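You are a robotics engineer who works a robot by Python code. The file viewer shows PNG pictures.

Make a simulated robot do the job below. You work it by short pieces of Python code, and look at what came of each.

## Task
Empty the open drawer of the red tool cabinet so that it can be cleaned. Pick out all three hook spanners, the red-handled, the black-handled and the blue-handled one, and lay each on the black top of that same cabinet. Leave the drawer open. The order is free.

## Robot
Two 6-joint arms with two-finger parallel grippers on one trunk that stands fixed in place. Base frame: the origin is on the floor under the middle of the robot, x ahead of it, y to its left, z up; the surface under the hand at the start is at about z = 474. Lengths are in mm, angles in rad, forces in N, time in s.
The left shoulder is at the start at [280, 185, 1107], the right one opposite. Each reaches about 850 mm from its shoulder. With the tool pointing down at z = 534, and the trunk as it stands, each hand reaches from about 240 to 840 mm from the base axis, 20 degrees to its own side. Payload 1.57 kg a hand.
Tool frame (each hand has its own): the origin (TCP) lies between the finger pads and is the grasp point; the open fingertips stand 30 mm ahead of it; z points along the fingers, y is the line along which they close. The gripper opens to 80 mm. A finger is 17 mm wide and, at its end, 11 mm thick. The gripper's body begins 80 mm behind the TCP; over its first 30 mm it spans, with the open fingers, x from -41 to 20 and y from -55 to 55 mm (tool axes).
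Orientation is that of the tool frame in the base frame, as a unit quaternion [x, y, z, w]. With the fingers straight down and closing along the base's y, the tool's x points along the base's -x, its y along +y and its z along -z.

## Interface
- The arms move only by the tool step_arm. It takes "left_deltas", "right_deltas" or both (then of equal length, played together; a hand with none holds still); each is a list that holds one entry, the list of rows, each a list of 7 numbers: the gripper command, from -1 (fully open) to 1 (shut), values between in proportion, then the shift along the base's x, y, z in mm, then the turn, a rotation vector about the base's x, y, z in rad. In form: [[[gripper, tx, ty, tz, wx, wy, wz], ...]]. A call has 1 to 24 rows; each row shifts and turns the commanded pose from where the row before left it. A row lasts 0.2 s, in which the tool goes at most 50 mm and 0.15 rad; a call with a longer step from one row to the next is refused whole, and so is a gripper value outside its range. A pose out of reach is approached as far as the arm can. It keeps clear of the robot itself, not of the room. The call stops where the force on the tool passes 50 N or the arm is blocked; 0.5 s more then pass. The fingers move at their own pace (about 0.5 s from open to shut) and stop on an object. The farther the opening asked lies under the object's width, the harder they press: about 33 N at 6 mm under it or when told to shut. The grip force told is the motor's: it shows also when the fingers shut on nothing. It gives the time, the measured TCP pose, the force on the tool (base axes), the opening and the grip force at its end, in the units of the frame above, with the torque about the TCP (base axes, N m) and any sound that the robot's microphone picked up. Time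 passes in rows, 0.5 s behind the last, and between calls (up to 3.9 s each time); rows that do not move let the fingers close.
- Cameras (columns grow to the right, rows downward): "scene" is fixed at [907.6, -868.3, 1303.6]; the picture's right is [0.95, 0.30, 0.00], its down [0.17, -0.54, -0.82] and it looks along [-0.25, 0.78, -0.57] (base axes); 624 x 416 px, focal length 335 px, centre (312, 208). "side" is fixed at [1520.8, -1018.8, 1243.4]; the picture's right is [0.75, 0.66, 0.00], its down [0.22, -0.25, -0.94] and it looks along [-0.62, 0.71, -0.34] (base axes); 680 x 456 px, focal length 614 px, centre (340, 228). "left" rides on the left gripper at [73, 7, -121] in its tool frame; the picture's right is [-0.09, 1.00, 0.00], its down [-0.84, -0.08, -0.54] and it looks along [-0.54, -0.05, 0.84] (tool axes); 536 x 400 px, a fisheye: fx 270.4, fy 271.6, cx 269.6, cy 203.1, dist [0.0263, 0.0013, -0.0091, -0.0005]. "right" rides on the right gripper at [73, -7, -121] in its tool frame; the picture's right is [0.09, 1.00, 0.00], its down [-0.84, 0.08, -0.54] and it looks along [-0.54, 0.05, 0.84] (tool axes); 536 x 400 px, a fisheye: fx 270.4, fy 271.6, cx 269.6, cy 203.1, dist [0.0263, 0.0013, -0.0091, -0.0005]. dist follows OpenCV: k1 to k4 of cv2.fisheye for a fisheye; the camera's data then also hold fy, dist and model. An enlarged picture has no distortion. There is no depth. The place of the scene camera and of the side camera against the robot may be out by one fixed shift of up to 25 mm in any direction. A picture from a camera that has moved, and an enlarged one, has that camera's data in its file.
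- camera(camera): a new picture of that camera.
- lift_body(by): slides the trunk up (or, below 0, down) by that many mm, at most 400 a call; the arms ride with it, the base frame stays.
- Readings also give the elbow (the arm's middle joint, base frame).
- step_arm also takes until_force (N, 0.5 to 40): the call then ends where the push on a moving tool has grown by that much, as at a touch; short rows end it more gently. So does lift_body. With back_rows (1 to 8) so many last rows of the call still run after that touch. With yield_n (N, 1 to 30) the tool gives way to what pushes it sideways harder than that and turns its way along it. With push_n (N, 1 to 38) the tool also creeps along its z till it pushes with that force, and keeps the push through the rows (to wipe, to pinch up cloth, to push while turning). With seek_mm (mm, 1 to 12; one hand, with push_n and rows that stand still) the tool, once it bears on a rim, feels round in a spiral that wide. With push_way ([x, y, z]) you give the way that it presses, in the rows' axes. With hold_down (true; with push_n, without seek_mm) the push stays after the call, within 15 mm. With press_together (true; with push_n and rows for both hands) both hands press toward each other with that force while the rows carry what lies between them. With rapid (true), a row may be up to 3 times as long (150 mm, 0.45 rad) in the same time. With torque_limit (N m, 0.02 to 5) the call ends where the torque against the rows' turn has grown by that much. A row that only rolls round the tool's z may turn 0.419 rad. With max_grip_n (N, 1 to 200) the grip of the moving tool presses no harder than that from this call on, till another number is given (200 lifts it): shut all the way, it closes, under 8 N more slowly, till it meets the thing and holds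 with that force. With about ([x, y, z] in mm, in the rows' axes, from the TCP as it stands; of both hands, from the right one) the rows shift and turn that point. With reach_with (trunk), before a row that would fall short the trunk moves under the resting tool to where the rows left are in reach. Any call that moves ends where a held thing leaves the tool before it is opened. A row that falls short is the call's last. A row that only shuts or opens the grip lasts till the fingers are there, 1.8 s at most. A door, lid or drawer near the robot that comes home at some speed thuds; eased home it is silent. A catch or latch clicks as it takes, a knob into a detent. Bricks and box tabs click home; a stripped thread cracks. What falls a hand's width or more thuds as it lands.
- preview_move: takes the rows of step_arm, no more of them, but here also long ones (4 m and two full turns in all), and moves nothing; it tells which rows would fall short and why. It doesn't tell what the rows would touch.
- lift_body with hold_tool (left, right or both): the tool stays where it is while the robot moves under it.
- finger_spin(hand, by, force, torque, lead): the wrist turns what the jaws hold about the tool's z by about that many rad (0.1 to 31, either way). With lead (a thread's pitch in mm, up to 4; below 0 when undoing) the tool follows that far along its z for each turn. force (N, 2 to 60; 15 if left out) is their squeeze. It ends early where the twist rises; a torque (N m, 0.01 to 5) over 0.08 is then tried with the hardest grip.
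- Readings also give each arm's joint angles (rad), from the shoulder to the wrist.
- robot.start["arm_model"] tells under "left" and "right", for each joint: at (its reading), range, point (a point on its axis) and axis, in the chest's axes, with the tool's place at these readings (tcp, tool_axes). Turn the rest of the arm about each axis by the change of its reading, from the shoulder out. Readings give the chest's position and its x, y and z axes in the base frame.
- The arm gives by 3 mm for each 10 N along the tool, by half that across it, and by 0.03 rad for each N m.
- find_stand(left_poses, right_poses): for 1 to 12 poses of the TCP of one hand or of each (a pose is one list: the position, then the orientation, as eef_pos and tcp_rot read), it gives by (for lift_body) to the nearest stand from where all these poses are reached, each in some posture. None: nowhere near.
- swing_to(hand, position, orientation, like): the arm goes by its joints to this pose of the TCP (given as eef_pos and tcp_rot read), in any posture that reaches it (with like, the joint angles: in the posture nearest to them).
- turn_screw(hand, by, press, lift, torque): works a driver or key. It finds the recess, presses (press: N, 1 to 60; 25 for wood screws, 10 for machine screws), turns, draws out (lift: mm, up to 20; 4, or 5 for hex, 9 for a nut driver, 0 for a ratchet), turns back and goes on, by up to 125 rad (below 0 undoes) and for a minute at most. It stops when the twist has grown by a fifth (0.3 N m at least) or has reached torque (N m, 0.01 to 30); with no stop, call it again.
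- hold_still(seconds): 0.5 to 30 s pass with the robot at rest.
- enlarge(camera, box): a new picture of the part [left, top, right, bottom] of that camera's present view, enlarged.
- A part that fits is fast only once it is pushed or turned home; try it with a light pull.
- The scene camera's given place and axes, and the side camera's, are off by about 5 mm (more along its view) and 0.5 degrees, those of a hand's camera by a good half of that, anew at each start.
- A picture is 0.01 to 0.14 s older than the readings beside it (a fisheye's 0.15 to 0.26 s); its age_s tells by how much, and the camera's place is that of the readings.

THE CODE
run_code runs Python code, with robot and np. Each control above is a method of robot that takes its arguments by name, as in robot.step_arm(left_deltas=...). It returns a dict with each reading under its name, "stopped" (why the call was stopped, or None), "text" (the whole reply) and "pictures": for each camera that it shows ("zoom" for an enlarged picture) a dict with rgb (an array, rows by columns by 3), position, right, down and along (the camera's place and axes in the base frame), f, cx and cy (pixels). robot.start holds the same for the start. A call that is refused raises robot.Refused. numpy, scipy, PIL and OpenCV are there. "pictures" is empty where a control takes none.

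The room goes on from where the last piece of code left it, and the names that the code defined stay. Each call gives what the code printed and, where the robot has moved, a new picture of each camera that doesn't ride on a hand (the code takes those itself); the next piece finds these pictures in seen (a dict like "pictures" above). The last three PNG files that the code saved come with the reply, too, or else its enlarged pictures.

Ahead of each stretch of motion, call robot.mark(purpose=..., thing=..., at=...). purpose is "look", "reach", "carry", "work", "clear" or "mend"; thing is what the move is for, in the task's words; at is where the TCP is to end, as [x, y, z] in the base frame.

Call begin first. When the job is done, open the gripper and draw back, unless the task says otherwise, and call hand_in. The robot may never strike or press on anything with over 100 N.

Request:
begin()

```text
The code runs in /workdir/runs/start0.
t: 0.0
left_eef_pos: [535.4, 65.4, 1102.2]
left_tcp_rot: [-0.001, 1.0, 0.0, 0.0]
left_wrist_force: [-0.3, -0.2, -0.4]
left_ft_torque: [-0.01, -0.03, -0.01]
left_opening: 80.0
left_grasp_force: 0.0
left_joint angles: [-0.438, -0.073, 0.0, 2.162, 0.0, 1.054, 0.438]
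left_elbow: [290.7, 180.6, 1437.9]
right_eef_pos: [541.3, -304.0, 1070.9]
right_tcp_rot: [0.0, 1.0, 0.0, 0.0]
right_wrist_force: [0.0, -0.5, 0.2]
right_ft_torque: [-0.02, 0.03, 0.01]
right_opening: 80.2
right_grasp_force: 0.1
right_joint angles: [0.428, -0.012, 0.0, 2.217, 0.0, 0.935, -0.428]
right_elbow: [311.3, -197.0, 1439.1]
trunk travel left (down, up): [-702.0, 288.0]
chest position: [280.0, -0.1, 1110.3]
chest axes: [[1.0, 0.0, -0.0001], [0.0, 1.0, 0.0], [0.0001, 0.0, 1.0]]
at 0 s; pictures: scene, side
```

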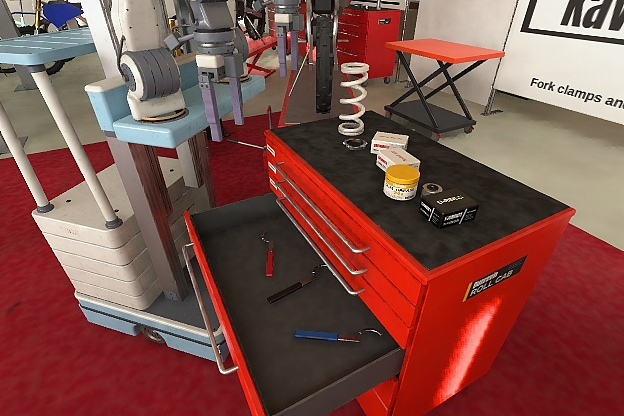

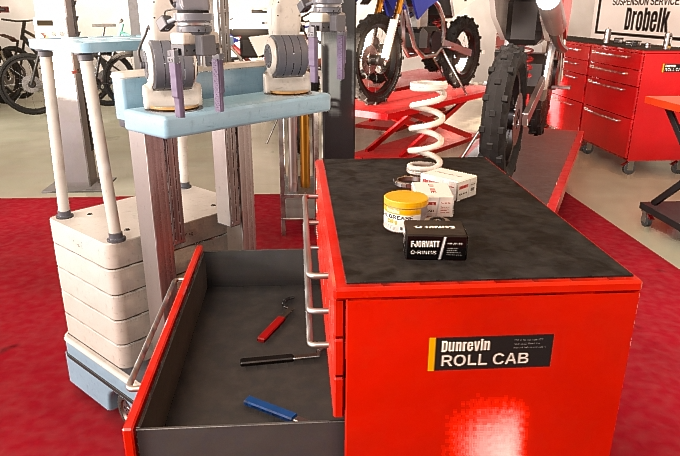

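```python
from PIL import Image
import json
print(robot.start.keys())
print(robot.start['text'])
print(robot.start['arm_model'])
def sv(p,name,scale=1):
    im=Image.fromarray(p['rgb'])
    if scale!=1: im=im.resize((int(im.width*scale),int(im.height*scale)),Image.LANCZOS)
    im.save(name)
L0=robot.camera(camera='left')['pictures']['left']
R0=robot.camera(camera='right')['pictures']['right']
print({k:v for k,v in L0.items() if k!='rgb'})
print({k:v for k,v in R0.items() if k!='rgb'})
print({k:v for k,v in robot.start['pictures']['scene'].items() if k!='rgb'})
print({k:v for k,v in robot.start['pictures']['side'].items() if k!='rgb'})
sv(L0,'L0.png',2); sv(R0,'R0.png',2)
```

```text
dict_keys(['stopped', 'text', 't', 'left_eef_pos', 'left_tcp_rot', 'left_wrist_force', 'left_ft_torque', 'left_opening', 'left_grasp_force', 'left_joint angles', 'left_elbow', 'right_eef_pos', 'right_tcp_rot', 'right_wrist_force', 'right_ft_torque', 'right_opening', 'right_grasp_force', 'right_joint angles', 'right_elbow', 'trunk travel left (down, up)', 'chest position', 'chest axes', 'pictures', 'arm_model'])
t: 0.0
left_eef_pos: [535.4, 65.4, 1102.2]
left_tcp_rot: [-0.001, 1.0, 0.0, 0.0]
left_wrist_force: [-0.3, -0.2, -0.4]
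left_ft_torque: [-0.01, -0.03, -0.01]
left_opening: 80.0
left_grasp_force: 0.0
left_joint angles: [-0.438, -0.073, 0.0, 2.162, 0.0, 1.054, 0.438]
left_elbow: [290.7, 180.6, 1437.9]
right_eef_pos: [541.3, -304.0, 1070.9]
right_tcp_rot: [0.0, 1.0, 0.0, 0.0]
right_wrist_force: [0.0, -0.5, 0.2]
right_ft_torque: [-0.02, 0.03, 0.01]
right_opening: 80.2
right_grasp_force: 0.1
right_joint angles: [0.428, -0.012, 0.0, 2.217, 0.0, 0.935, -0.428]
right_elbow: [311.3, -197.0, 1439.1]
trunk travel left (down, up): [-702.0, 288.0]
chest position: [280.0, -0.1, 1110.3]
chest axes: [[1.0, 0.0, -0.0001], [0.0, 1.0, 0.0], [0.0001, 0.0, 1.0]]
{'left': {'at': [-0.4386, -0.074, 0.0, 2.16211, 0.0, 1.05348, 0.4386], 'range': [[-1.95477, 1.95477], [-0.31416, 2.70526], [0.0, 0.0], [0.03491, 2.56563], [-2.86234, 2.86234], [-2.00713, 2.00713], [-3.00197, 3.00197]], 'point': [[-0.1, 185.0, -103.9], [-0.1, 185.0, -3.9], [-6.7, 188.1, 94.4], [10.0, 180.3, 326.4], [99.2, 138.4, 311.2], [255.1, 65.3, 213.2], [255.1, 65.3, 143.2]], 'axis': [[-0.0001, 0.0, 1.0], [0.4247, 0.9053, 0.0], [0.0, 0.0, 0.0], [0.4247, 0.9053, 0.0], [-0.7869, 0.3691, 0.4945], [0.4247, 0.9053, 0.0001], [0.0, 0.0, 1.0]], 'slides': [False, False, False, False, False, False, False], 'tcp': [255.1, 65.3, -11.8], 'tool_axes': [[-1.0, 0.0001, 0.0], [0.0001, 1.0, 0.0], [0.0, 0.0, -1.0]]}, 'right': {'at': [0.42743, -0.01204, 0.0, 2.21744, 0.0, 0.93619, -0.4283], 'range': [[-1.95477, 1.95477], [-0.31416, 2.70526], [0.0, 0.0], [0.03491, 2.56563], [-2.86234, 2.86234], [-2.00713, 2.00713], [-3.00197, 3.00197]], 'point': [[-0.1, -185.0, -103.9], [-0.1, -185.0, -3.9], [-1.2, -184.5, 94.7], [28.6, -198.0, 325.1], [116.1, -237.9, 298.4], [261.3, -304.1, 181.0], [261.3, -304.1, 111.0]], 'axis': [[0.0001, 0.0, -1.0], [0.4146, 0.91, 0.0], [0.0, 0.0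, 0.0], [0.4146, 0.91, 0.0], [0.7329, -0.3339, -0.5928], [0.4146, 0.91, 0.0], [0.0002, 0.0, -1.0]], 'slides': [False, False, False, False, False, False, False], 'tcp': [261.3, -304.1, -44.0], 'tool_axes': [[-1.0, -0.0007, -0.0002], [-0.0007, 1.0, 0.0], [0.0002, 0.0, -1.0]]}}
{'position': array([ 463.1,   72.9, 1223.5]), 'right': array([9.060e-02, 9.958e-01, 6.000e-04]), 'down': array([ 0.837 , -0.0764,  0.5419]), 'along': array([ 0.5397, -0.0486, -0.8404]), 'f': 270.4, 'cx': 269.6, 'cy': 203.1, 'fy': 271.6, 'dist': array([ 0.0263,  0.0013, -0.0091, -0.0005]), 'model': 'fisheye', 'age_s': 0.261}
{'position': array([ 468. , -310.5, 1193.1]), 'right': array([-9.230e-02,  9.957e-01,  3.000e-04]), 'down': array([0.8366, 0.0774, 0.5423]), 'along': array([ 0.54  ,  0.0503, -0.8402]), 'f': 270.4, 'cx': 269.6, 'cy': 203.1, 'fy': 271.6, 'dist': array([ 0.0263,  0.0013, -0.0091, -0.0005]), 'model': 'fisheye', 'age_s': 0.235}
{'position': array([ 907.6, -868.3, 1303.6]), 'right': array([0.9531, 0.3025, 0.    ]), 'down': array([ 0.1722, -0.5425, -0.8222]), 'along': array([-0.2487,  0.7837, -0.5692]), 'f': 334.7, 'cx': 312.0, 'cy': 208.0, 'age_s': 0.099}
{'position': array([ 1520.8, -1018.8,  1243.4]), 'right': array([0.7533, 0.6577, 0.    ]), 'down': array([ 0.2207, -0.2527, -0.942 ]), 'along': array([-0.6196,  0.7096, -0.3355]), 'f': 614.0, 'cx': 340.0, 'cy': 228.0, 'age_s': 0.111}
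at 0 s; pictures: L0.png, R0.png
```

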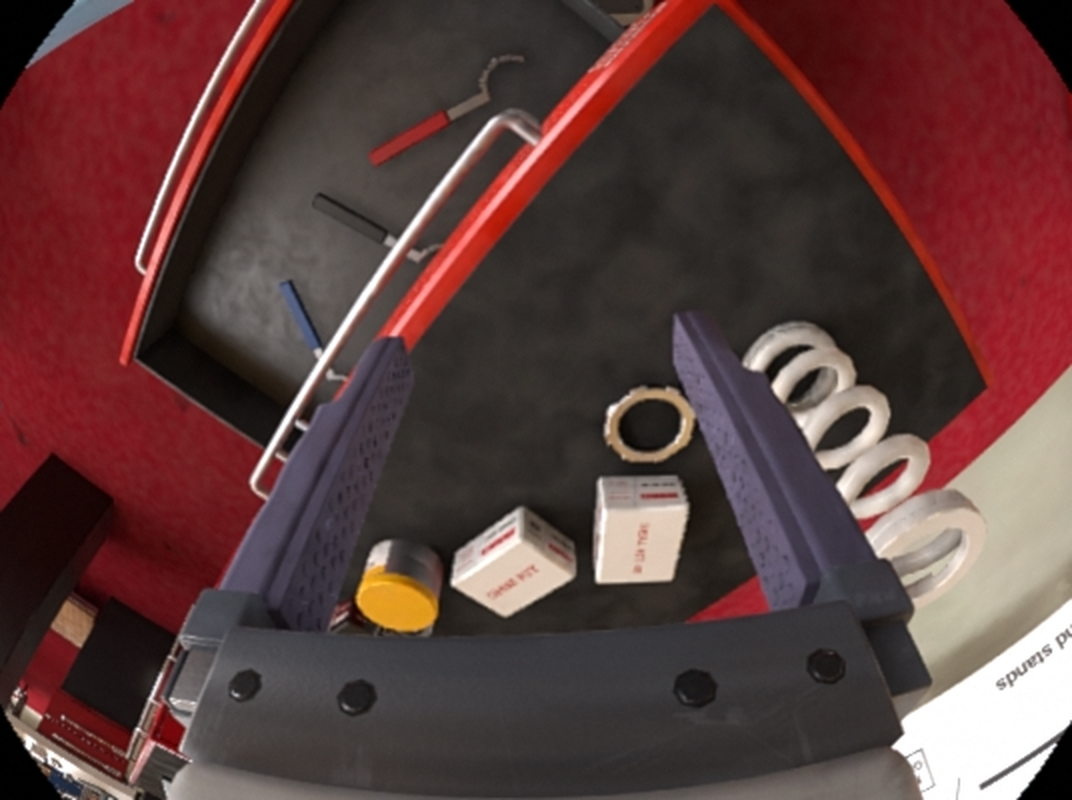

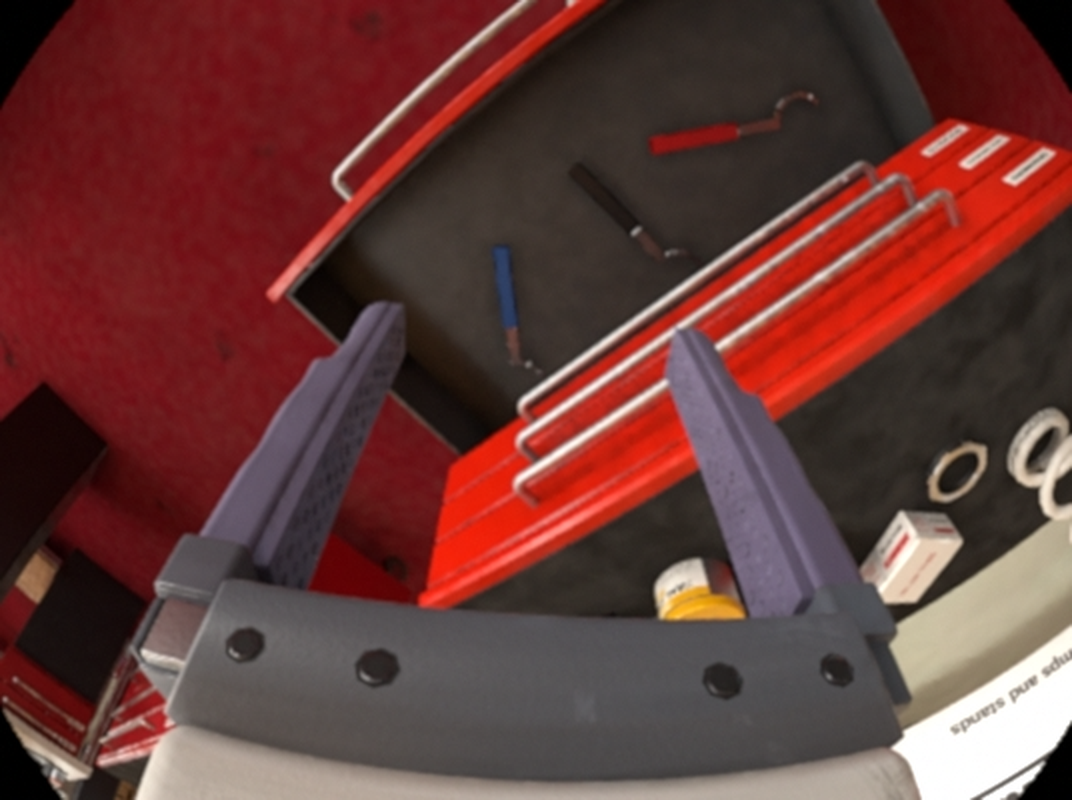

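```python
import cv2
from scipy.spatial.transform import Rotation as Rot
S0=robot.start['pictures']['scene']; D0=robot.start['pictures']['side']
def ray(p,u,v):
    if p.get('model')=='fisheye':
        K=np.array([[p['f'],0,p['cx']],[0,p['fy'],p['cy']],[0,0,1]])
        xy=cv2.fisheye.undistortPoints(np.array([[[u,v]]],float),K,np.array(p['dist']).reshape(4,1))[0,0]
    else:
        xy=np.array([(u-p['cx'])/p['f'],(v-p['cy'])/p.get('fy',p['f'])])
    d=xy[0]*np.array(p['right'])+xy[1]*np.array(p['down'])+np.array(p['along'])
    return np.array(p['position'],float),d/np.linalg.norm(d)
def onz(p,u,v,z):
    o,d=ray(p,u,v); return o+d*(z-o[2])/d[2]
def proj(p,X):
    X=np.atleast_2d(np.array(X,float))-np.array(p['position'])
    c=np.stack([X@np.array(p['right']),X@np.array(p['down']),X@np.array(p['along'])],1)
    if p.get('model')=='fisheye':
        r=np.hypot(c[:,0],c[:,1]); th=np.arctan2(r,c[:,2]); k=p['dist']
        td=th*(1+k[0]*th**2+k[1]*th**4+k[2]*th**6+k[3]*th**8)
        return np.stack([p['cx']+p['f']*td*c[:,0]/r,p['cy']+p['fy']*td*c[:,1]/r],1)
    return np.stack([p['cx']+p['f']*c[:,0]/c[:,2],p['cy']+p.get('fy',p['f'])*c[:,1]/c[:,2]],1)
def tri(obs):
    A=np.zeros((3,3));b=np.zeros(3);rs=[]
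    for p,u,v in obs:
        o,d=ray(p,u,v);M=np.eye(3)-np.outer(d,d);A+=M;b+=M@o;rs.append((o,M))
    X=np.linalg.solve(A,b)
    return X.round(1),[round(float(np.linalg.norm(M@(X-o))),1) for o,M in rs]
Z1=robot.enlarge(camera='scene',box=[170,170,420,416])['pictures']['zoom']
Z2=robot.enlarge(camera='side',box=[110,230,370,456])['pictures']['zoom']
Z3=robot.enlarge(camera='scene',box=[250,50,590,300])['pictures']['zoom']
for z in (Z1,Z2,Z3): print(z['rgb'].shape,{k:v for k,v in z.items() if k!='rgb'})
```

```text
(416, 624, 3) {'position': array([ 907.6, -868.3, 1303.6]), 'right': array([0.9531, 0.3025, 0.    ]), 'down': array([ 0.1722, -0.5425, -0.8222]), 'along': array([-0.2487,  0.7837, -0.5692]), 'f': 566.0, 'cx': 340.7, 'cy': 64.3, 'age_s': 0.099}
(456, 680, 3) {'position': array([ 1520.8, -1018.8,  1243.4]), 'right': array([0.7533, 0.6577, 0.    ]), 'down': array([ 0.2207, -0.2527, -0.942 ]), 'along': array([-0.6196,  0.7096, -0.3355]), 'f': 1238.8, 'cx': 541.8, 'cy': -4.0, 'age_s': 0.111}
(416, 624, 3) {'position': array([ 907.6, -868.3, 1303.6]), 'right': array([0.9531, 0.3025, 0.    ]), 'down': array([ 0.1722, -0.5425, -0.8222]), 'along': array([-0.2487,  0.7837, -0.5692]), 'f': 556.9, 'cx': 132.3, 'cy': 262.9, 'age_s': 0.099}
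at 0 s; pictures: 004_zoom.png, 005_zoom.png, 006_zoom.png
```

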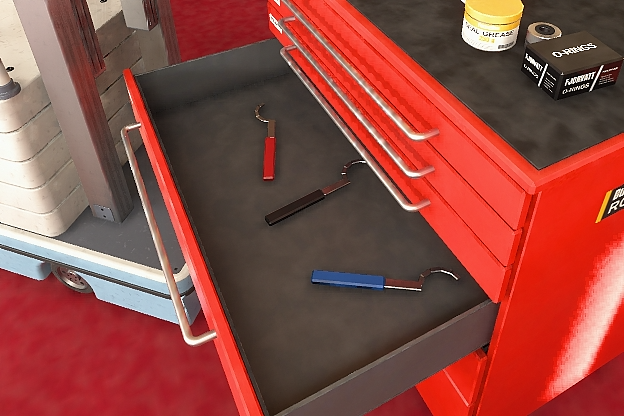

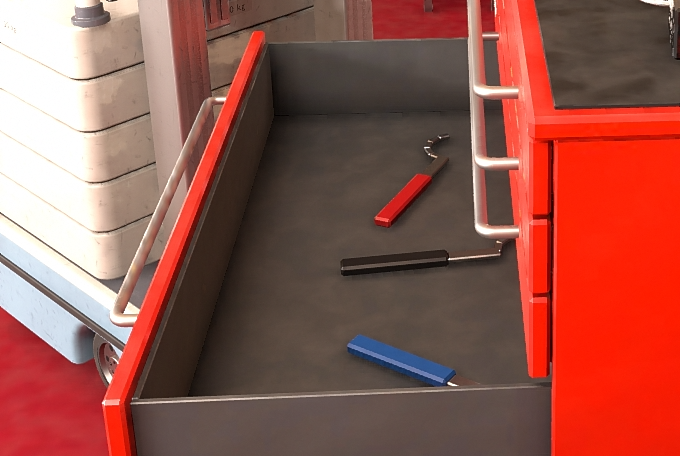

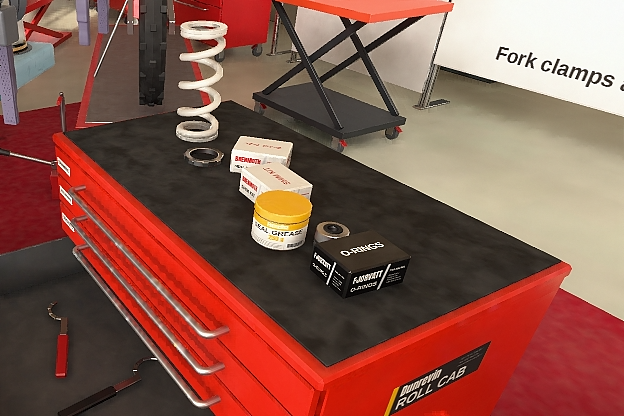

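```python
ZR=robot.enlarge(camera='right',box=[220,20,430,200])['pictures']['zoom']
ZL=robot.enlarge(camera='left',box=[110,10,290,200])['pictures']['zoom']
for z in (ZR,ZL): print(z['rgb'].shape,{k:v for k,v in z.items() if k!='rgb'})
sv(ZR,'ZR.png',2); sv(ZL,'ZL.png',2)
# rough triangulation
print('red end',tri([(L0,372/2,158/2),(R0,650/2,146/2)]),tri([(Z1,268,178),(Z2,382,220)]))
print('red neck',tri([(L0,446/2,118/2),(R0,738/2,132/2)]),tri([(Z1,271,138),(Z2,424,176)]))
print('black end',tri([(L0,316/2,200/2),(R0,576/2,168/2)]),tri([(Z1,267,218),(Z2,341,264)]))
print('black neck',tri([(L0,387/2,238/2),(R0,634/2,229/2)]),tri([(Z1,322,192),(Z2,447,256)]))
print('blue end',tri([(L0,285/2,282/2),(R0,501/2,246/2)]),tri([(Z1,312,275),(Z2,353,341)]))
print('blue neck',tri([(L0,317/2,349/2),(R0,510/2,328/2)]),tri([(Z1,384,280),(Z2,450,373)]))
print('top near corner',tri([(S0,428,276),(D0,336,287),(R0,420/2,600/2)]))
print('top far front corner',tri([(S0,265,131),(D0,316,161)]))
print('top near back corner',tri([(S0,575,210),(D0,642,279)]))
print('top far back corner',tri([(S0,372,110),(D0,484,157),(L0,988/2,385/2)]))
print('drawer front near top',tri([(D0,128,429),(R0,272/2,296/2),(L0,125/2,362/2)]))
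print('drawer front far top',tri([(D0,199,246),(S0,186,211)]))
```

```text
(536, 536, 3) {'position': array([ 468. , -310.5, 1193.1]), 'right': array([-9.230e-02,  9.957e-01,  3.000e-04]), 'down': array([0.8366, 0.0774, 0.5423]), 'along': array([ 0.54  ,  0.0503, -0.8402]), 'f': 525.0, 'cx': 113.6, 'cy': 510.8, 'age_s': 0.235}
(536, 536, 3) {'position': array([ 463.1,   72.9, 1223.5]), 'right': array([9.060e-02, 9.958e-01, 6.000e-04]), 'down': array([ 0.837 , -0.0764,  0.5419]), 'along': array([ 0.5397, -0.0486, -0.8404]), 'f': 549.8, 'cx': 468.2, 'cy': 542.0, 'age_s': 0.261}
red end (array([ 520.5, -162.1,  476. ]), [0.4, 0.4]) (array([ 546.2, -185.2,  515. ]), [0.2, 0.2])
red neck (array([481.5, -50.6, 485.1]), [1.1, 1.1]) (array([508. , -81.6, 517.3]), [0.7, 0.7])
black end (array([ 562.5, -254.4,  482.5]), [1.8, 1.8]) (array([ 583.2, -276.4,  515.3]), [1.6, 1.6])
black neck (array([ 638.4, -164.5,  467.8]), [1.8, 1.8]) (array([ 654.2, -185.4,  511.3]), [0.7, 0.7])
blue end (array([ 679.8, -343.2,  472.4]), [1.7, 1.7]) (array([ 696.7, -357.3,  511.6]), [1.3, 1.3])
blue neck (array([ 802.1, -322.4,  470.7]), [0.9, 0.9]) (array([ 809. , -334.1,  515.7]), [1.3, 1.3])
top near corner (array([ 968.5, -392.6,  846.1]), [12.2, 6.0, 13.2])
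top far front corner (array([410.9, 152.8, 857.9]), [2.3, 2.3])
top near back corner (array([1303. ,  -65.1,  852.2]), [1.3, 1.3])
top far back corner (array([722.8, 510.5, 851.6]), [7.7, 5.5, 4.1])
drawer front near top (array([ 718.5, -619.4,  599.6]), [3.3, 4.1, 6.9])
drawer front far top (array([205.1, -96.9, 635.4]), [0.5, 0.5])
at 0 s; pictures: ZR.png, ZL.png
```

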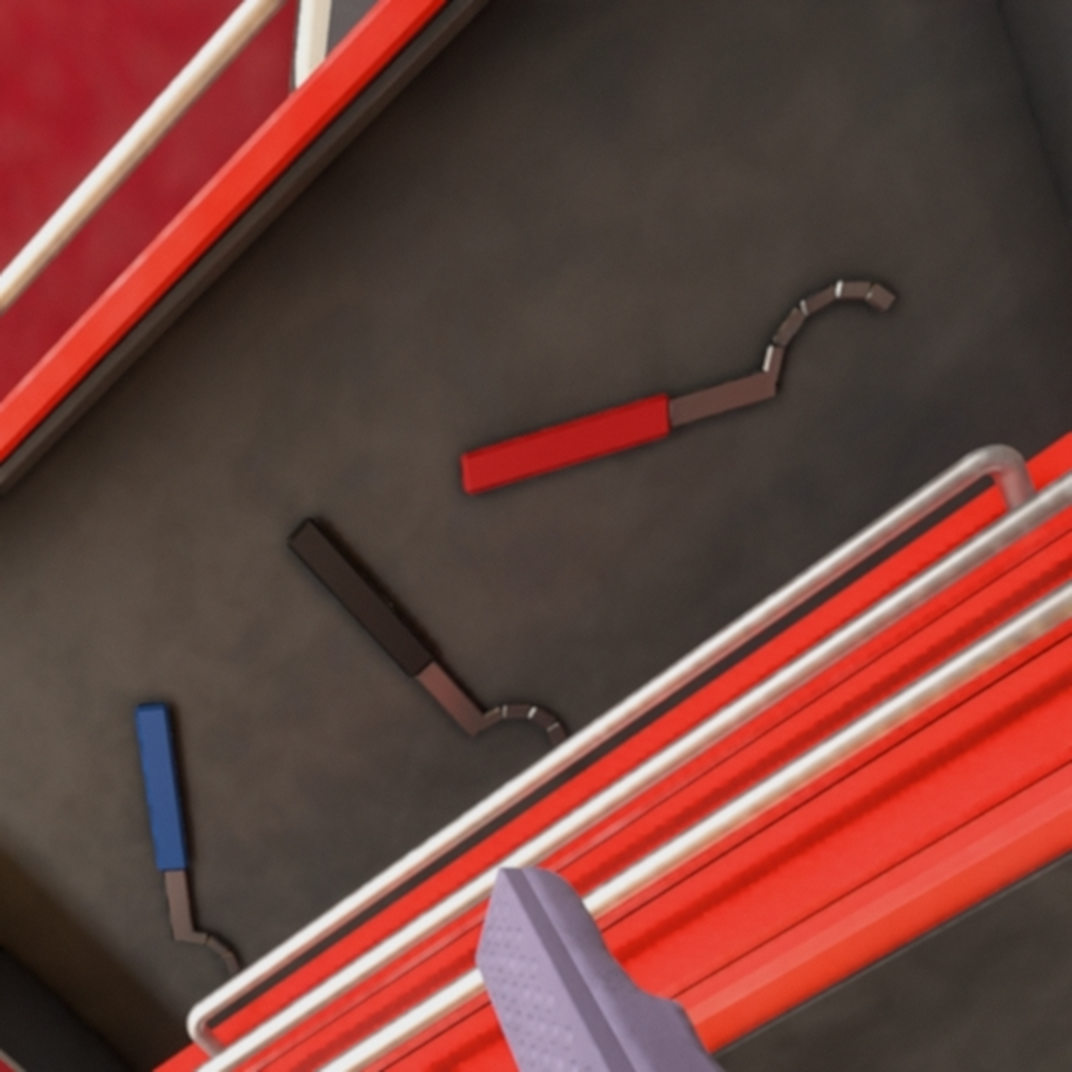

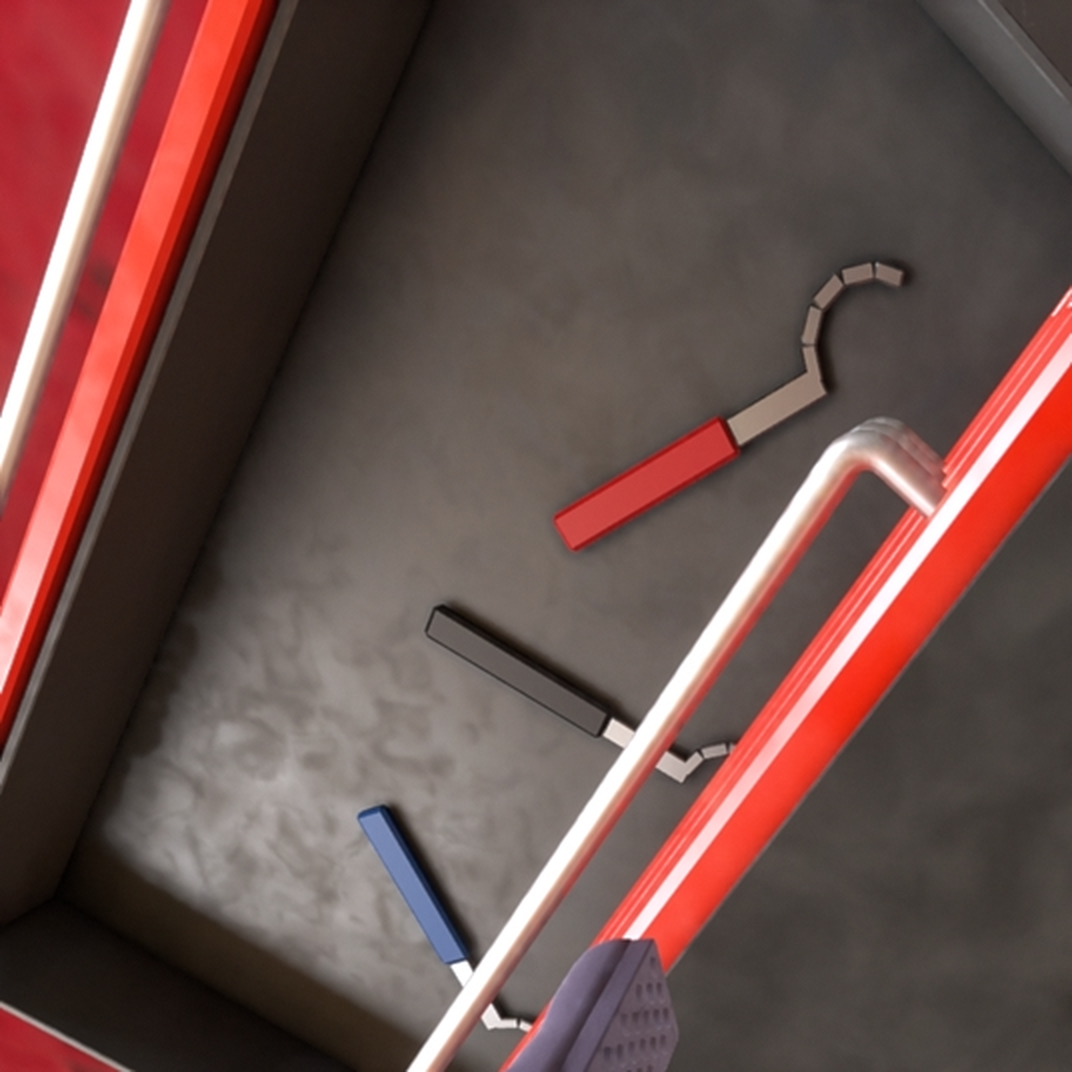

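```python
ZSa=robot.enlarge(camera='scene',box=[170,20,350,150])['pictures']['zoom']
ZDa=robot.enlarge(camera='side',box=[150,10,370,140])['pictures']['zoom']
ZSb=robot.enlarge(camera='scene',box=[235,225,415,350])['pictures']['zoom']
sv(ZSa,'a.png',2); sv(ZDa,'b.png',2); sv(ZSb,'c.png',2)
```

```text
at 0 s; pictures: a.png, b.png, c.png
```

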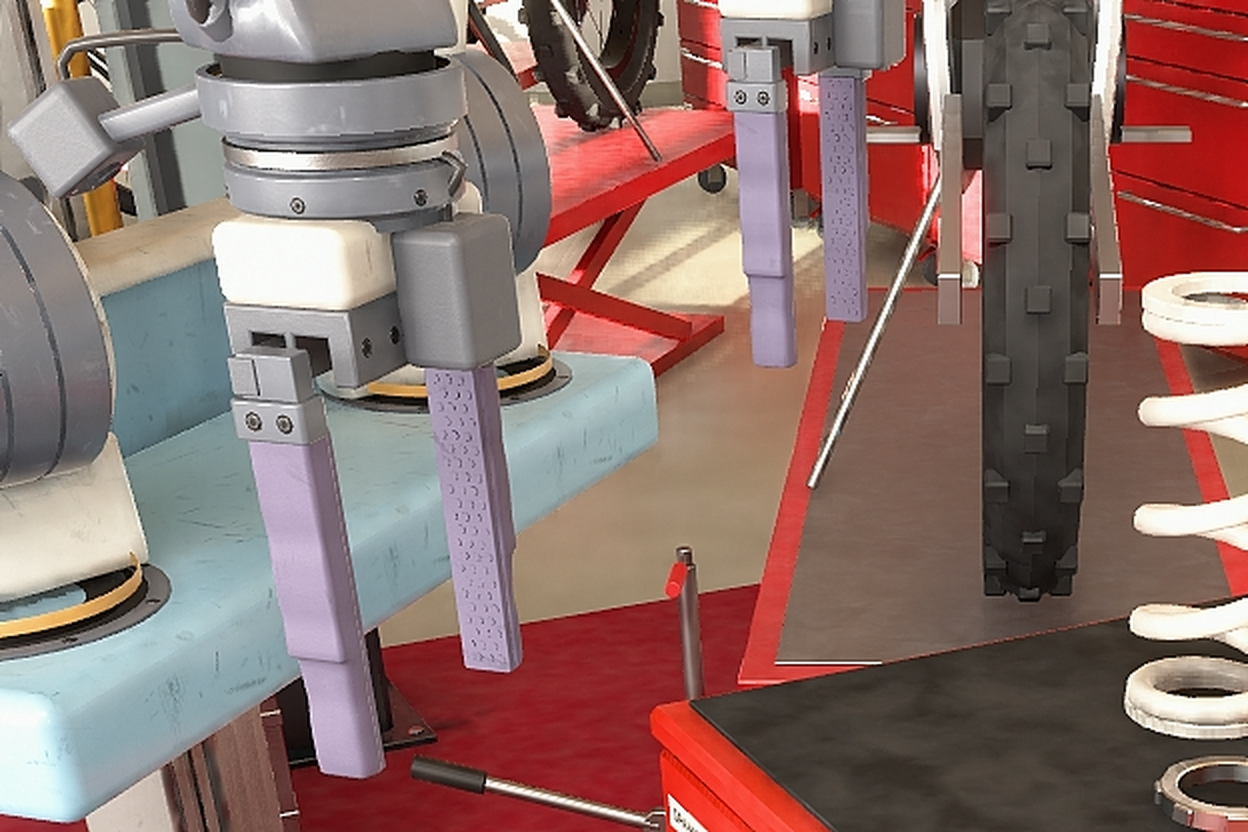

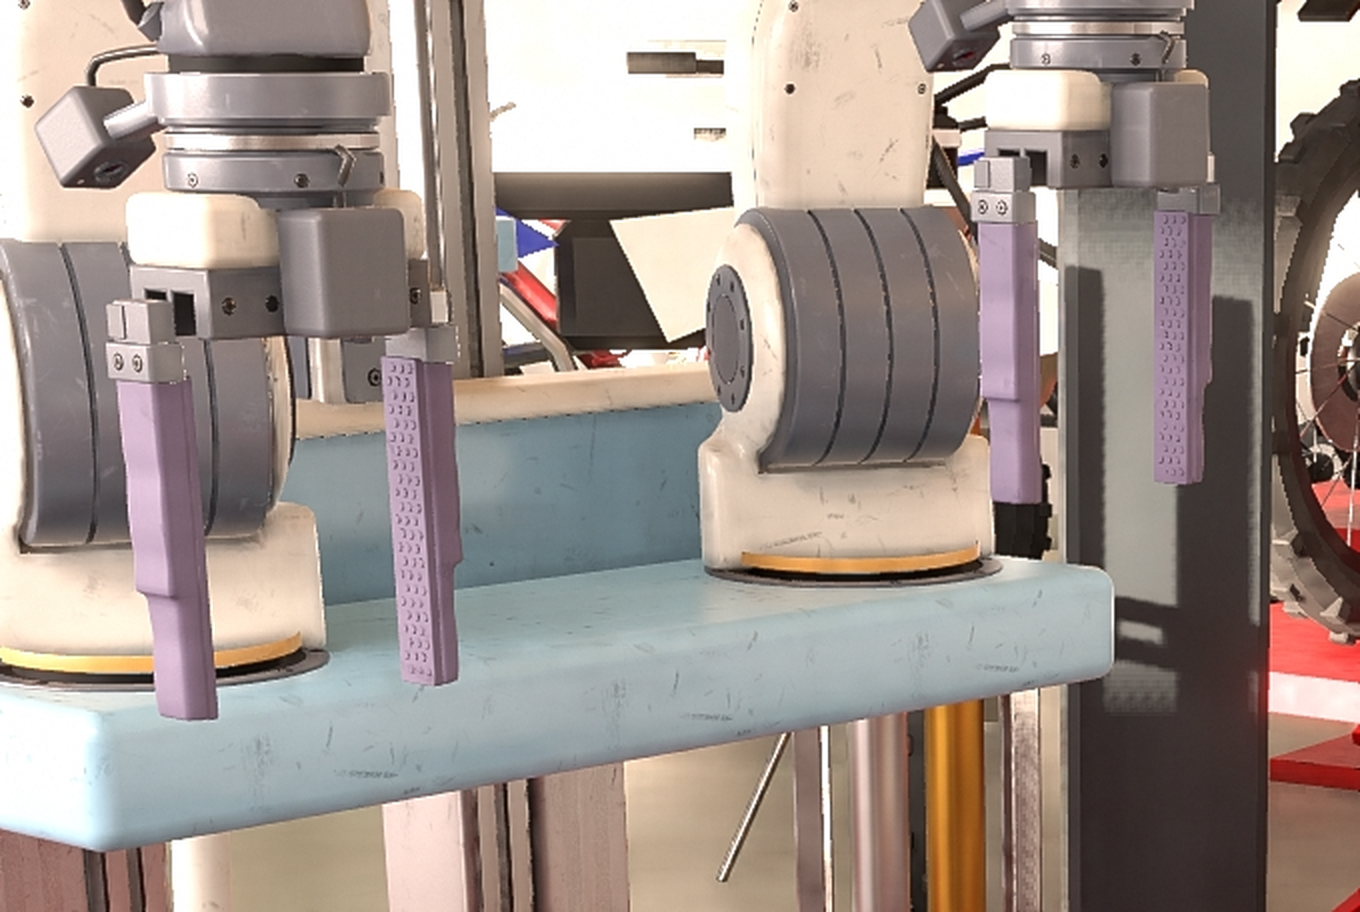

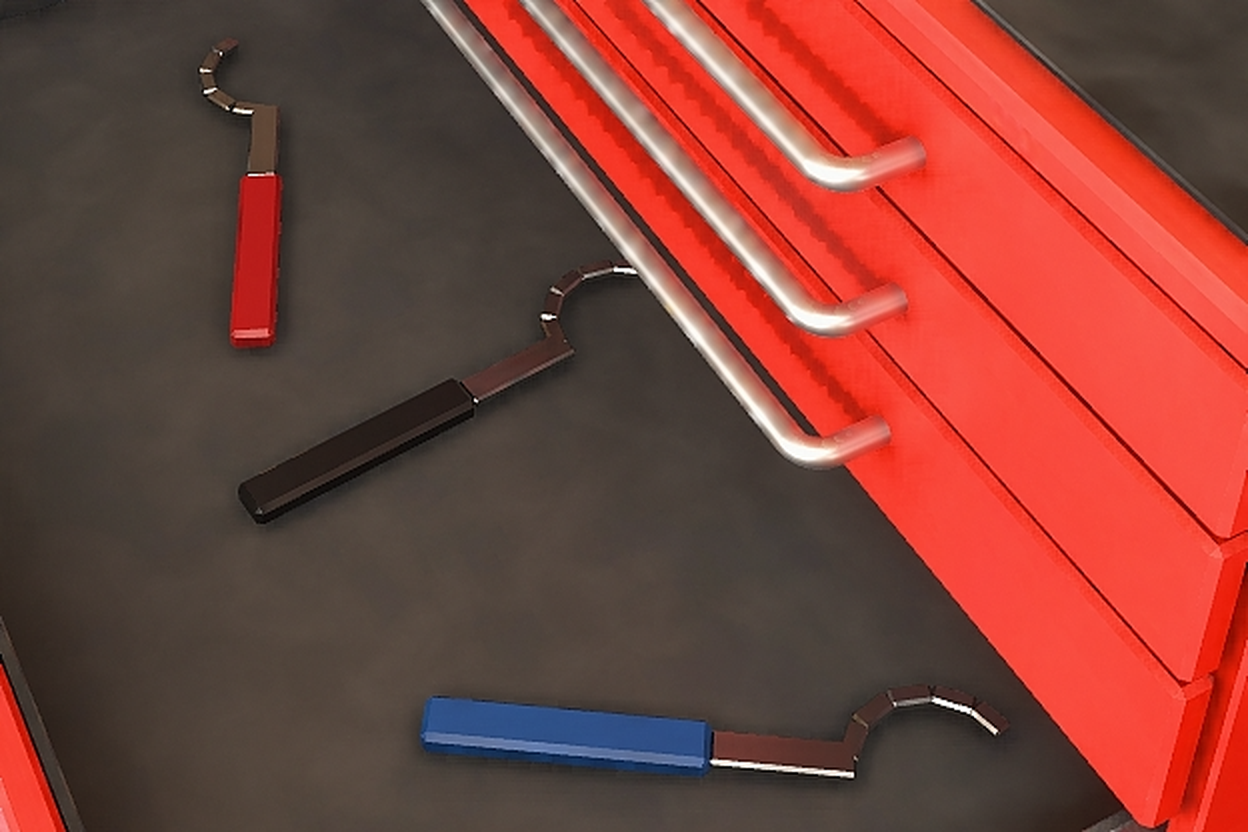

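```python
ZRb=robot.enlarge(camera='right',box=[120,70,360,310])['pictures']['zoom']
ZLb=robot.enlarge(camera='left',box=[170,140,430,340])['pictures']['zoom']
ZDb=robot.enlarge(camera='side',box=[280,130,660,390])['pictures']['zoom']
sv(ZRb,'a.png',2); sv(ZLb,'b.png',2); sv(ZDb,'c.png',2)
```

```text
at 0 s; pictures: a.png, b.png, c.png
```

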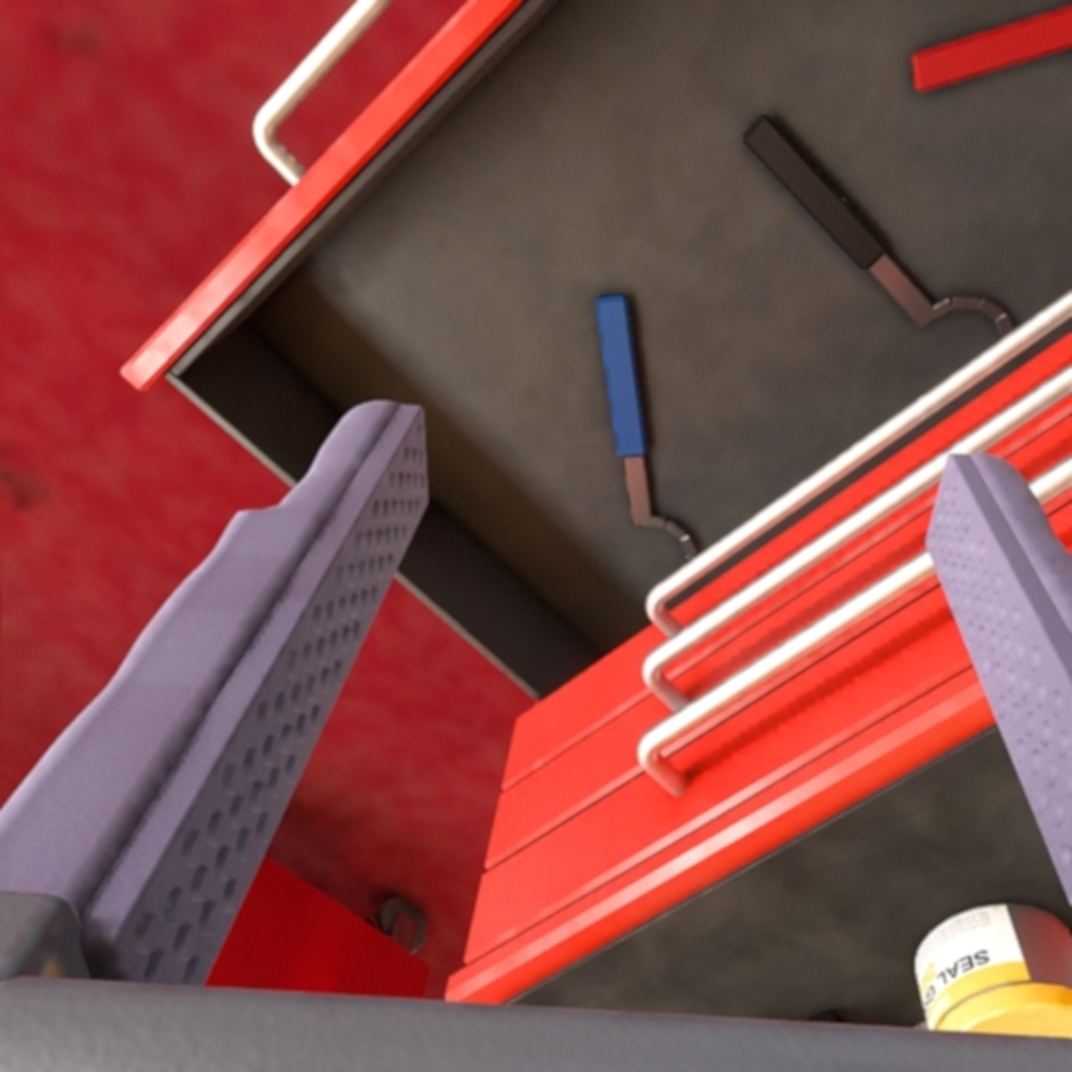

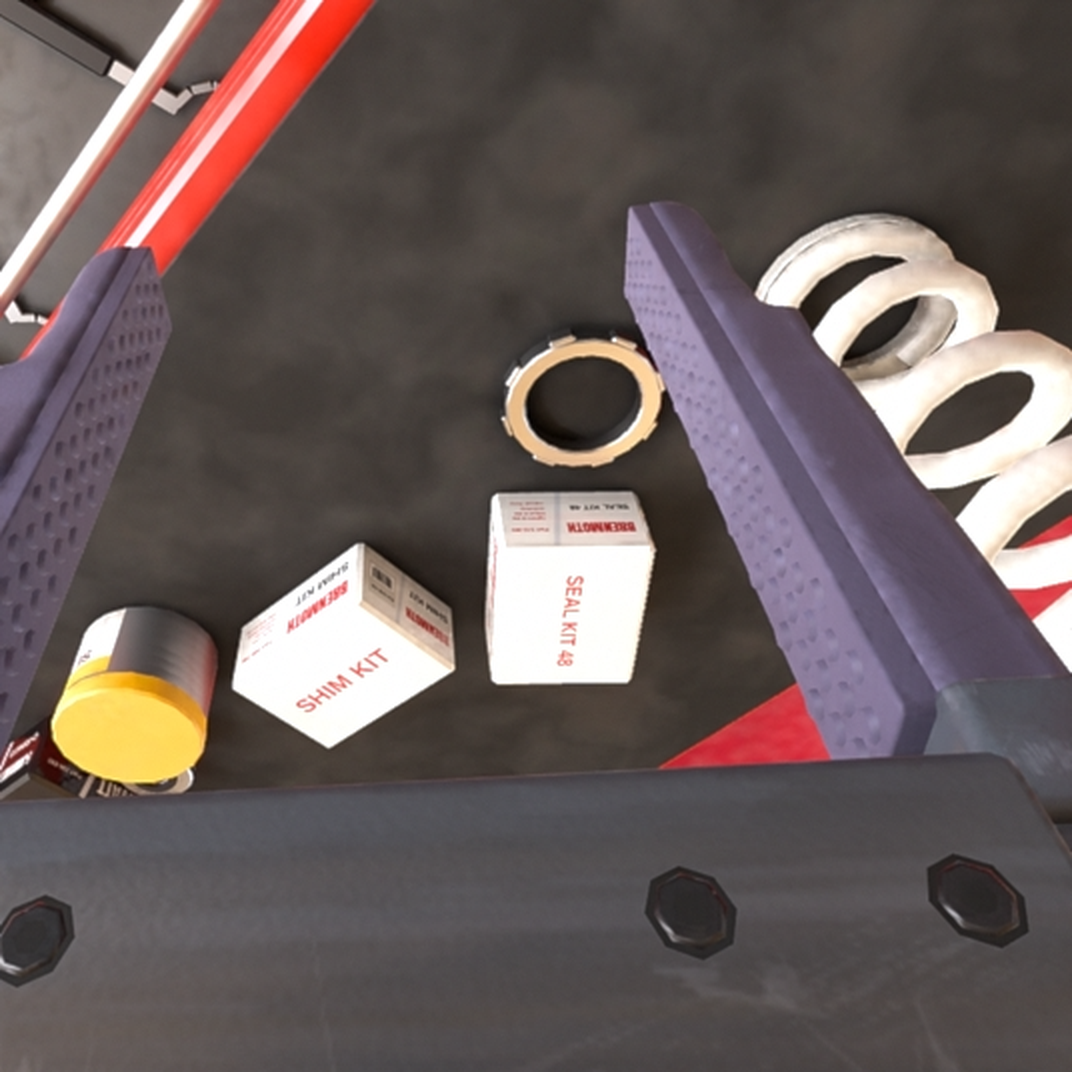

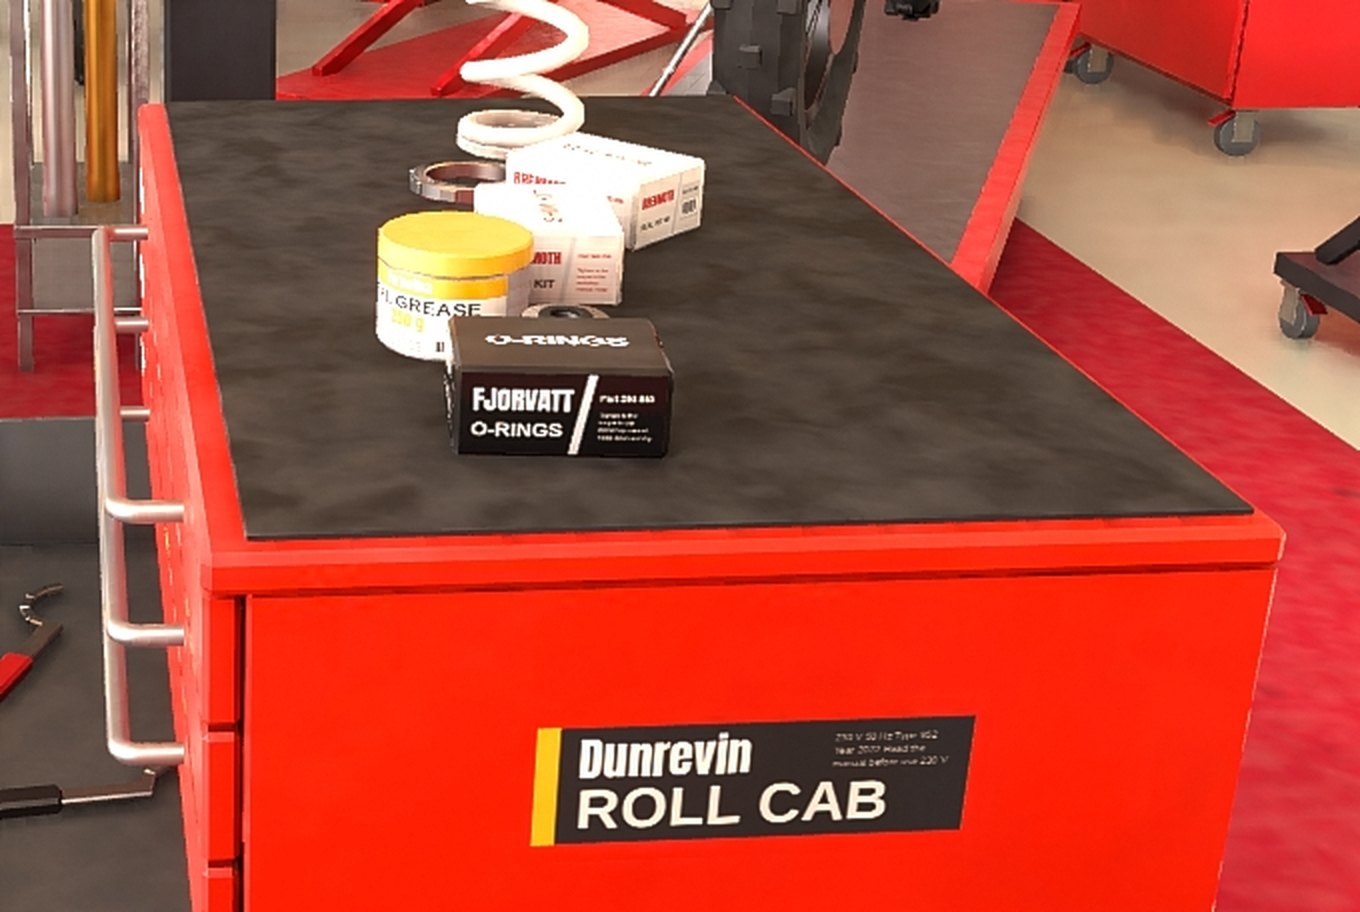

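```python
from scipy.optimize import least_squares
def O(cam,p,u,v,s=2): return (cam,p,u/s,v/s)
pts={
'rf1':[O('S',ZSa,352,772),O('D',ZDa,188,717)],
'rf2':[O('S',ZSa,493,666),O('D',ZDa,430,683)],
'lf1':[O('S',ZSa,775,364),O('D',ZDa,1016,501)],
'lf2':[O('S',ZSa,847,320),O('D',ZDa,1179,482)],
'red_end':[O('R',ZR,467,474),O('L',ZL,566,533),O('S',ZSb,252,333),O('D',Z2,382,219,1)],
'red_neck':[O('R',ZR,667,414),O('L',ZL,728,436),O('S',ZSb,261,176),O('D',Z2,424,175,1)],
'blk_end':[O('R',ZR,302,531),O('L',ZL,434,621),O('S',ZSb,253,495),O('D',Z2,342,263,1)],
'blk_neck':[O('R',ZR,424,667),O('L',ZL,603,724),O('S',ZSb,463,390),O('D',Z2,446,254,1)],
'blu_end':[O('R',ZRb,610,298),O('L',ZL,372,813),O('S',ZSb,429,717),O('D',Z2,354,340,1)],
'blu_neck':[O('R',ZRb,630,456),O('L',ZL,455,962),O('S',ZSb,706,741),O('D',Z2,449,374,1)],
'mat_ff':[O('S',ZSa,690,701),O('D',ZDb,163,103),O('L',L0,718,4)],
'mat_nf':[O('S',Z3,327,366,1),O('D',ZDb,247,538)],
'mat_nb':[O('S',Z3,561,262,1),O('D',ZDb,1254,511)],
'mat_fb':[O('S',Z3,231,100,1),O('D',ZDb,733,96),O('L',L0,985,385)],
'seal1':[O('L',ZLb,497,546),O('D',ZDb,507,150),O('S',Z3,232,150,1)],
'seal2':[O('L',ZLb,491,683),O('D',ZDb,640,182),O('S',Z3,288,157,1)],
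'seal3':[O('L',ZLb,630,683),O('D',ZDb,704,158),O('S',Z3,293,143,1)],
'lid':[O('L',ZLb,128,735),O('D',ZDb,455,232),O('S',Z3,283,204,1)],
'dr_nf':[O('R',ZRb,170,377),O('D',Z2,133,400,1)],
'h1_att':[O('R',ZRb,678,785),O('S',ZSb,915,153),O('D',ZDb,185,511)],
'h1_cor':[O('R',ZRb,649,750),O('S',ZSb,835,175),O('D',ZDb,117,508)],
'h3_cor':[O('R',ZRb,656,604),O('S',ZSb,808,452),O('D',ZDb,119,750)],
}
known={'rf1':[541.3,-349.5,1040.9],'rf2':[541.3,-258.5,1040.9],'lf1':[535.4,19.9,1072.2],'lf2':[535.4,110.9,1072.2]}
names=list(pts); cams='SDLR'
def adj(p,c):
    q=dict(p); R=Rot.from_rotvec(c[3:]).as_matrix()
    q['position']=np.array(p['position'])+c[:3]
    for k in('right','down','along'): q[k]=R@np.array(p[k])
    return q
X0=np.array([tri([(p,u,v) for _,p,u,v in pts[n]])[0] for n in names])
def res(x,show=False):
    C=dict(zip(cams,x[:24].reshape(4,6))); sh=x[24:27]; X=x[27:].reshape(-1,3); r=[]
    for n,Xn in zip(names,X):
        es=[]
        for c,p,u,v in pts[n]:
            e=proj(adj(p,C[c]),Xn)[0]-[u,v]; r+=list(e/0.8); es.append(e.round(1).tolist())
        if n in known: r+=list((Xn-known[n])/1.5)
        if n[:3] in('red','blk','blu'): r.append((Xn[2]-486)/4)
        if show: print(n,Xn.round(1),es)
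    zm=[X[names.index(k)][2] for k in names if k.startswith('mat')]
    r+=list((np.array(zm)-np.mean(zm))/1.0)
    zm=[X[names.index(k)][2] for k in names if k[:3] in('red','blk','blu')]
    r+=list((np.array(zm)-np.mean(zm))/1.5)
    for c in 'SD': r+=list((C[c][:3]-sh)/5)+list(C[c][3:]/0.007)
    for c in 'LR': r+=list(C[c][:3]/2.5)+list(C[c][3:]/0.004)
    r+=list(sh/15)
    return np.array(r)
sol=least_squares(res,np.r_[np.zeros(27),X0.ravel()],x_scale='jac',loss='soft_l1')
res(sol.x,True)
C=dict(zip(cams,sol.x[:24].reshape(4,6))); P=dict(zip(names,sol.x[27:].reshape(-1,3)))
for c in cams: print(c,C[c][:3].round(1),np.degrees(C[c][3:]).round(2))
print(sol.x[24:27])
```

```text
rf1 [ 541.5 -349.6 1041. ] [[-0.0, -0.1], [0.0, 0.1]]
rf2 [ 541.1 -258.  1040.6] [[0.1, 0.4], [-0.1, -0.4]]
lf1 [ 535.3   20.1 1073.4] [[-0.0, 0.5], [0.0, -0.2]]
lf2 [ 535.5  111.1 1072.6] [[0.1, -0.1], [-0.1, 0.2]]
red_end [ 521.5 -162.   485. ] [[0.4, -0.1], [-0.4, 0.4], [-0.1, -0.1], [0.0, 0.0]]
red_neck [480.3 -53.9 485.7] [[-0.1, 0.0], [0.2, 0.1], [-0.0, -0.3], [-0.3, 0.2]]
blk_end [ 562.1 -257.   486. ] [[-0.4, 0.4], [0.2, -0.1], [-1.0, 0.0], [0.8, 0.0]]
blk_neck [ 634.6 -167.3  485.7] [[-0.7, -0.4], [0.4, 0.3], [-0.0, -0.1], [0.0, -0.1]]
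blu_end [ 679.2 -342.5  485. ] [[0.8, 1.0], [-0.2, 0.1], [-0.2, 0.0], [-0.3, -0.0]]
blu_neck [ 793.3 -321.2  487.9] [[0.7, -0.3], [-0.4, -0.5], [0.5, -0.0], [-0.1, 0.4]]
mat_ff [403.1 193.2 842.7] [[-0.1, 0.2], [1.5, -0.2], [-0.3, -0.3]]
mat_nf [ 968.9 -373.3  842.5] [[-0.2, 0.5], [0.2, -0.3]]
mat_nb [1286.1  -56.8  842.4] [[0.2, -0.6], [-0.2, 0.2]]
mat_fb [721.6 509.9 842.5] [[0.4, 0.4], [-0.3, -0.1], [0.3, 0.1]]
seal1 [783.5  93.8 889.6] [[0.4, 0.6], [-1.2, 0.6], [-0.0, -0.0]]
seal2 [884.2  87.6 889.6] [[0.3, 0.2], [-0.4, -0.1], [0.2, 0.9]]
seal3 [887.4 161.8 890.5] [[-0.6, -1.1], [0.8, -0.3], [0.1, -1.1]]
lid [ 890.4 -112.7  904.5] [[-0.1, -0.3], [-0.1, 0.3], [0.5, -1.1]]
dr_nf [ 721.2 -605.8  587.8] [[0.1, 0.1], [-0.1, -0.0]]
h1_att [ 844.9 -278.7  786. ] [[1.1, 0.3], [0.2, 0.2], [-1.9, 0.0]]
h1_cor [ 820.4 -298.3  786.8] [[-1.1, -0.3], [-0.2, -0.3], [1.2, 0.1]]
h3_cor [ 820.2 -298.3  647.3] [[-1.1, -0.4], [-0.2, -0.0], [1.8, -0.2]]
S [-13.   -1.8  -4.3] [-0.06  0.24 -0.33]
D [-7.1  1.5 -8.2] [-0.05 -0.29 -0.12]
L [-0.7 -2.  -0.6] [-0.2   0.06 -0.03]
R [ 1.3 -1.  -3.9] [ 0.   -0.06  0.04]
[-9.38488478 -0.12774777 -5.86136316]
at 0 s; pictures: none, as the robot has not moved
```

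```python
U=np.array([1,-1,0])/2**.5; W=np.array([1,1,0])/2**.5
def uw(X): X=np.array(X); return np.array([X@U,X@W,X[2]]).round(1)
def xy(u,w,z): return u*U+w*W+np.array([0,0,z])
for n in names[4:]: print(n,uw(P[n]))
def ortho(p,z,u0,u1,w0,w1,s=1.2,grid=50):
    us=np.arange(u0,u1,1/s); ws=np.arange(w1,w0,-1/s)
    uu,ww=np.meshgrid(us,ws); X=uu.reshape(-1,1)*U+ww.reshape(-1,1)*W+[0,0,z]
    px=proj(p,X).astype(np.float32)-0.5
    im=cv2.remap(p['rgb'],px[:,0].reshape(uu.shape),px[:,1].reshape(uu.shape),cv2.INTER_CUBIC)
    ov=im.copy()
    for u in range(int(np.ceil(u0/grid)*grid),u1,grid):
        cv2.line(ov,(int((u-u0)*s),0),(int((u-u0)*s),im.shape[0]),(0,255,255),1); 
    for w in range(int(np.ceil(w0/grid)*grid),w1,grid):
        cv2.line(ov,(0,int((w1-w)*s)),(im.shape[1],int((w1-w)*s)),(0,255,255),1)
    im=cv2.addWeighted(im,.75,ov,.25,0)
    for u in range(int(np.ceil(u0/grid)*grid),u1,grid): cv2.putText(im,str(u),(int((u-u0)*s)+2,12),0,.4,(255,255,0))
    for w in range(int(np.ceil(w0/grid)*grid),w1,grid): cv2.putText(im,str(w),(2,int((w1-w)*s)-2),0,.4,(255,255,0))
    return im
Image.fromarray(ortho(adj(L0,C['L']),842.5,100,1000,350,900)).save('a.png')
Image.fromarray(ortho(adj(Z3,C['S']),842.5,100,1000,350,900)).save('b.png')
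Image.fromarray(ortho(adj(Z1,C['S']),481,100,1000,0,550)).save('c.png')
print('blue tip',uw(onz(adj(ZSb,C['S']),1003/2,724/2,482)),'red tip',uw(onz(adj(ZL,C['L']),903/2,278/2,482)), 'blk last seen',uw(onz(adj(ZR,C['R']),560/2,738/2,482)))
print('drawer far front inner top',uw(onz(adj(Z2,C['D']),268,43,588)),uw(onz(adj(Z1,C['S']),135,75,588)))
print('front panel top near',tri([(adj(Z2,C['D']),115,400),(adj(ZRb,C['R']),131/2,379/2)]),'far',tri([(adj(Z2,C['D']),259,32),(adj(Z1,C['S']),127,69)]))
```

```text
red_end [483.4 254.2 485. ]
red_neck [377.7 301.5 485.7]
blk_end [579.2 215.7 486. ]
blk_neck [567.  330.4 485.7]
blu_end [722.4 238.  485. ]
blu_neck [788.1 333.8 487.9]
mat_ff [148.4 421.7 842.7]
mat_nf [949.1 421.2 842.5]
mat_nb [949.6 869.2 842.4]
mat_fb [149.7 870.8 842.5]
seal1 [487.7 620.4 889.6]
seal2 [563.3 687.2 889.6]
seal3 [513.1 741.9 890.5]
lid [709.3 549.9 904.5]
dr_nf [938.4  81.6 587.8]
h1_att [794.5 400.3 786. ]
h1_cor [791.1 369.2 786.8]
h3_cor [790.9 369.1 647.3]
blue tip [835.7 449.5 482. ] red tip [255.4 332.6 482. ] blk last seen [521.8 431.4 482. ]
drawer far front inner top [168.5  84.6 588. ] [163.4  82.8 588. ]
front panel top near (array([ 721.3, -623. ,  597.9]), [1.9, 1.9]) far (array([154.3, -54.6, 597.2]), [0.8, 0.8])
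at 0 s; pictures: a.png, b.png, c.png
```

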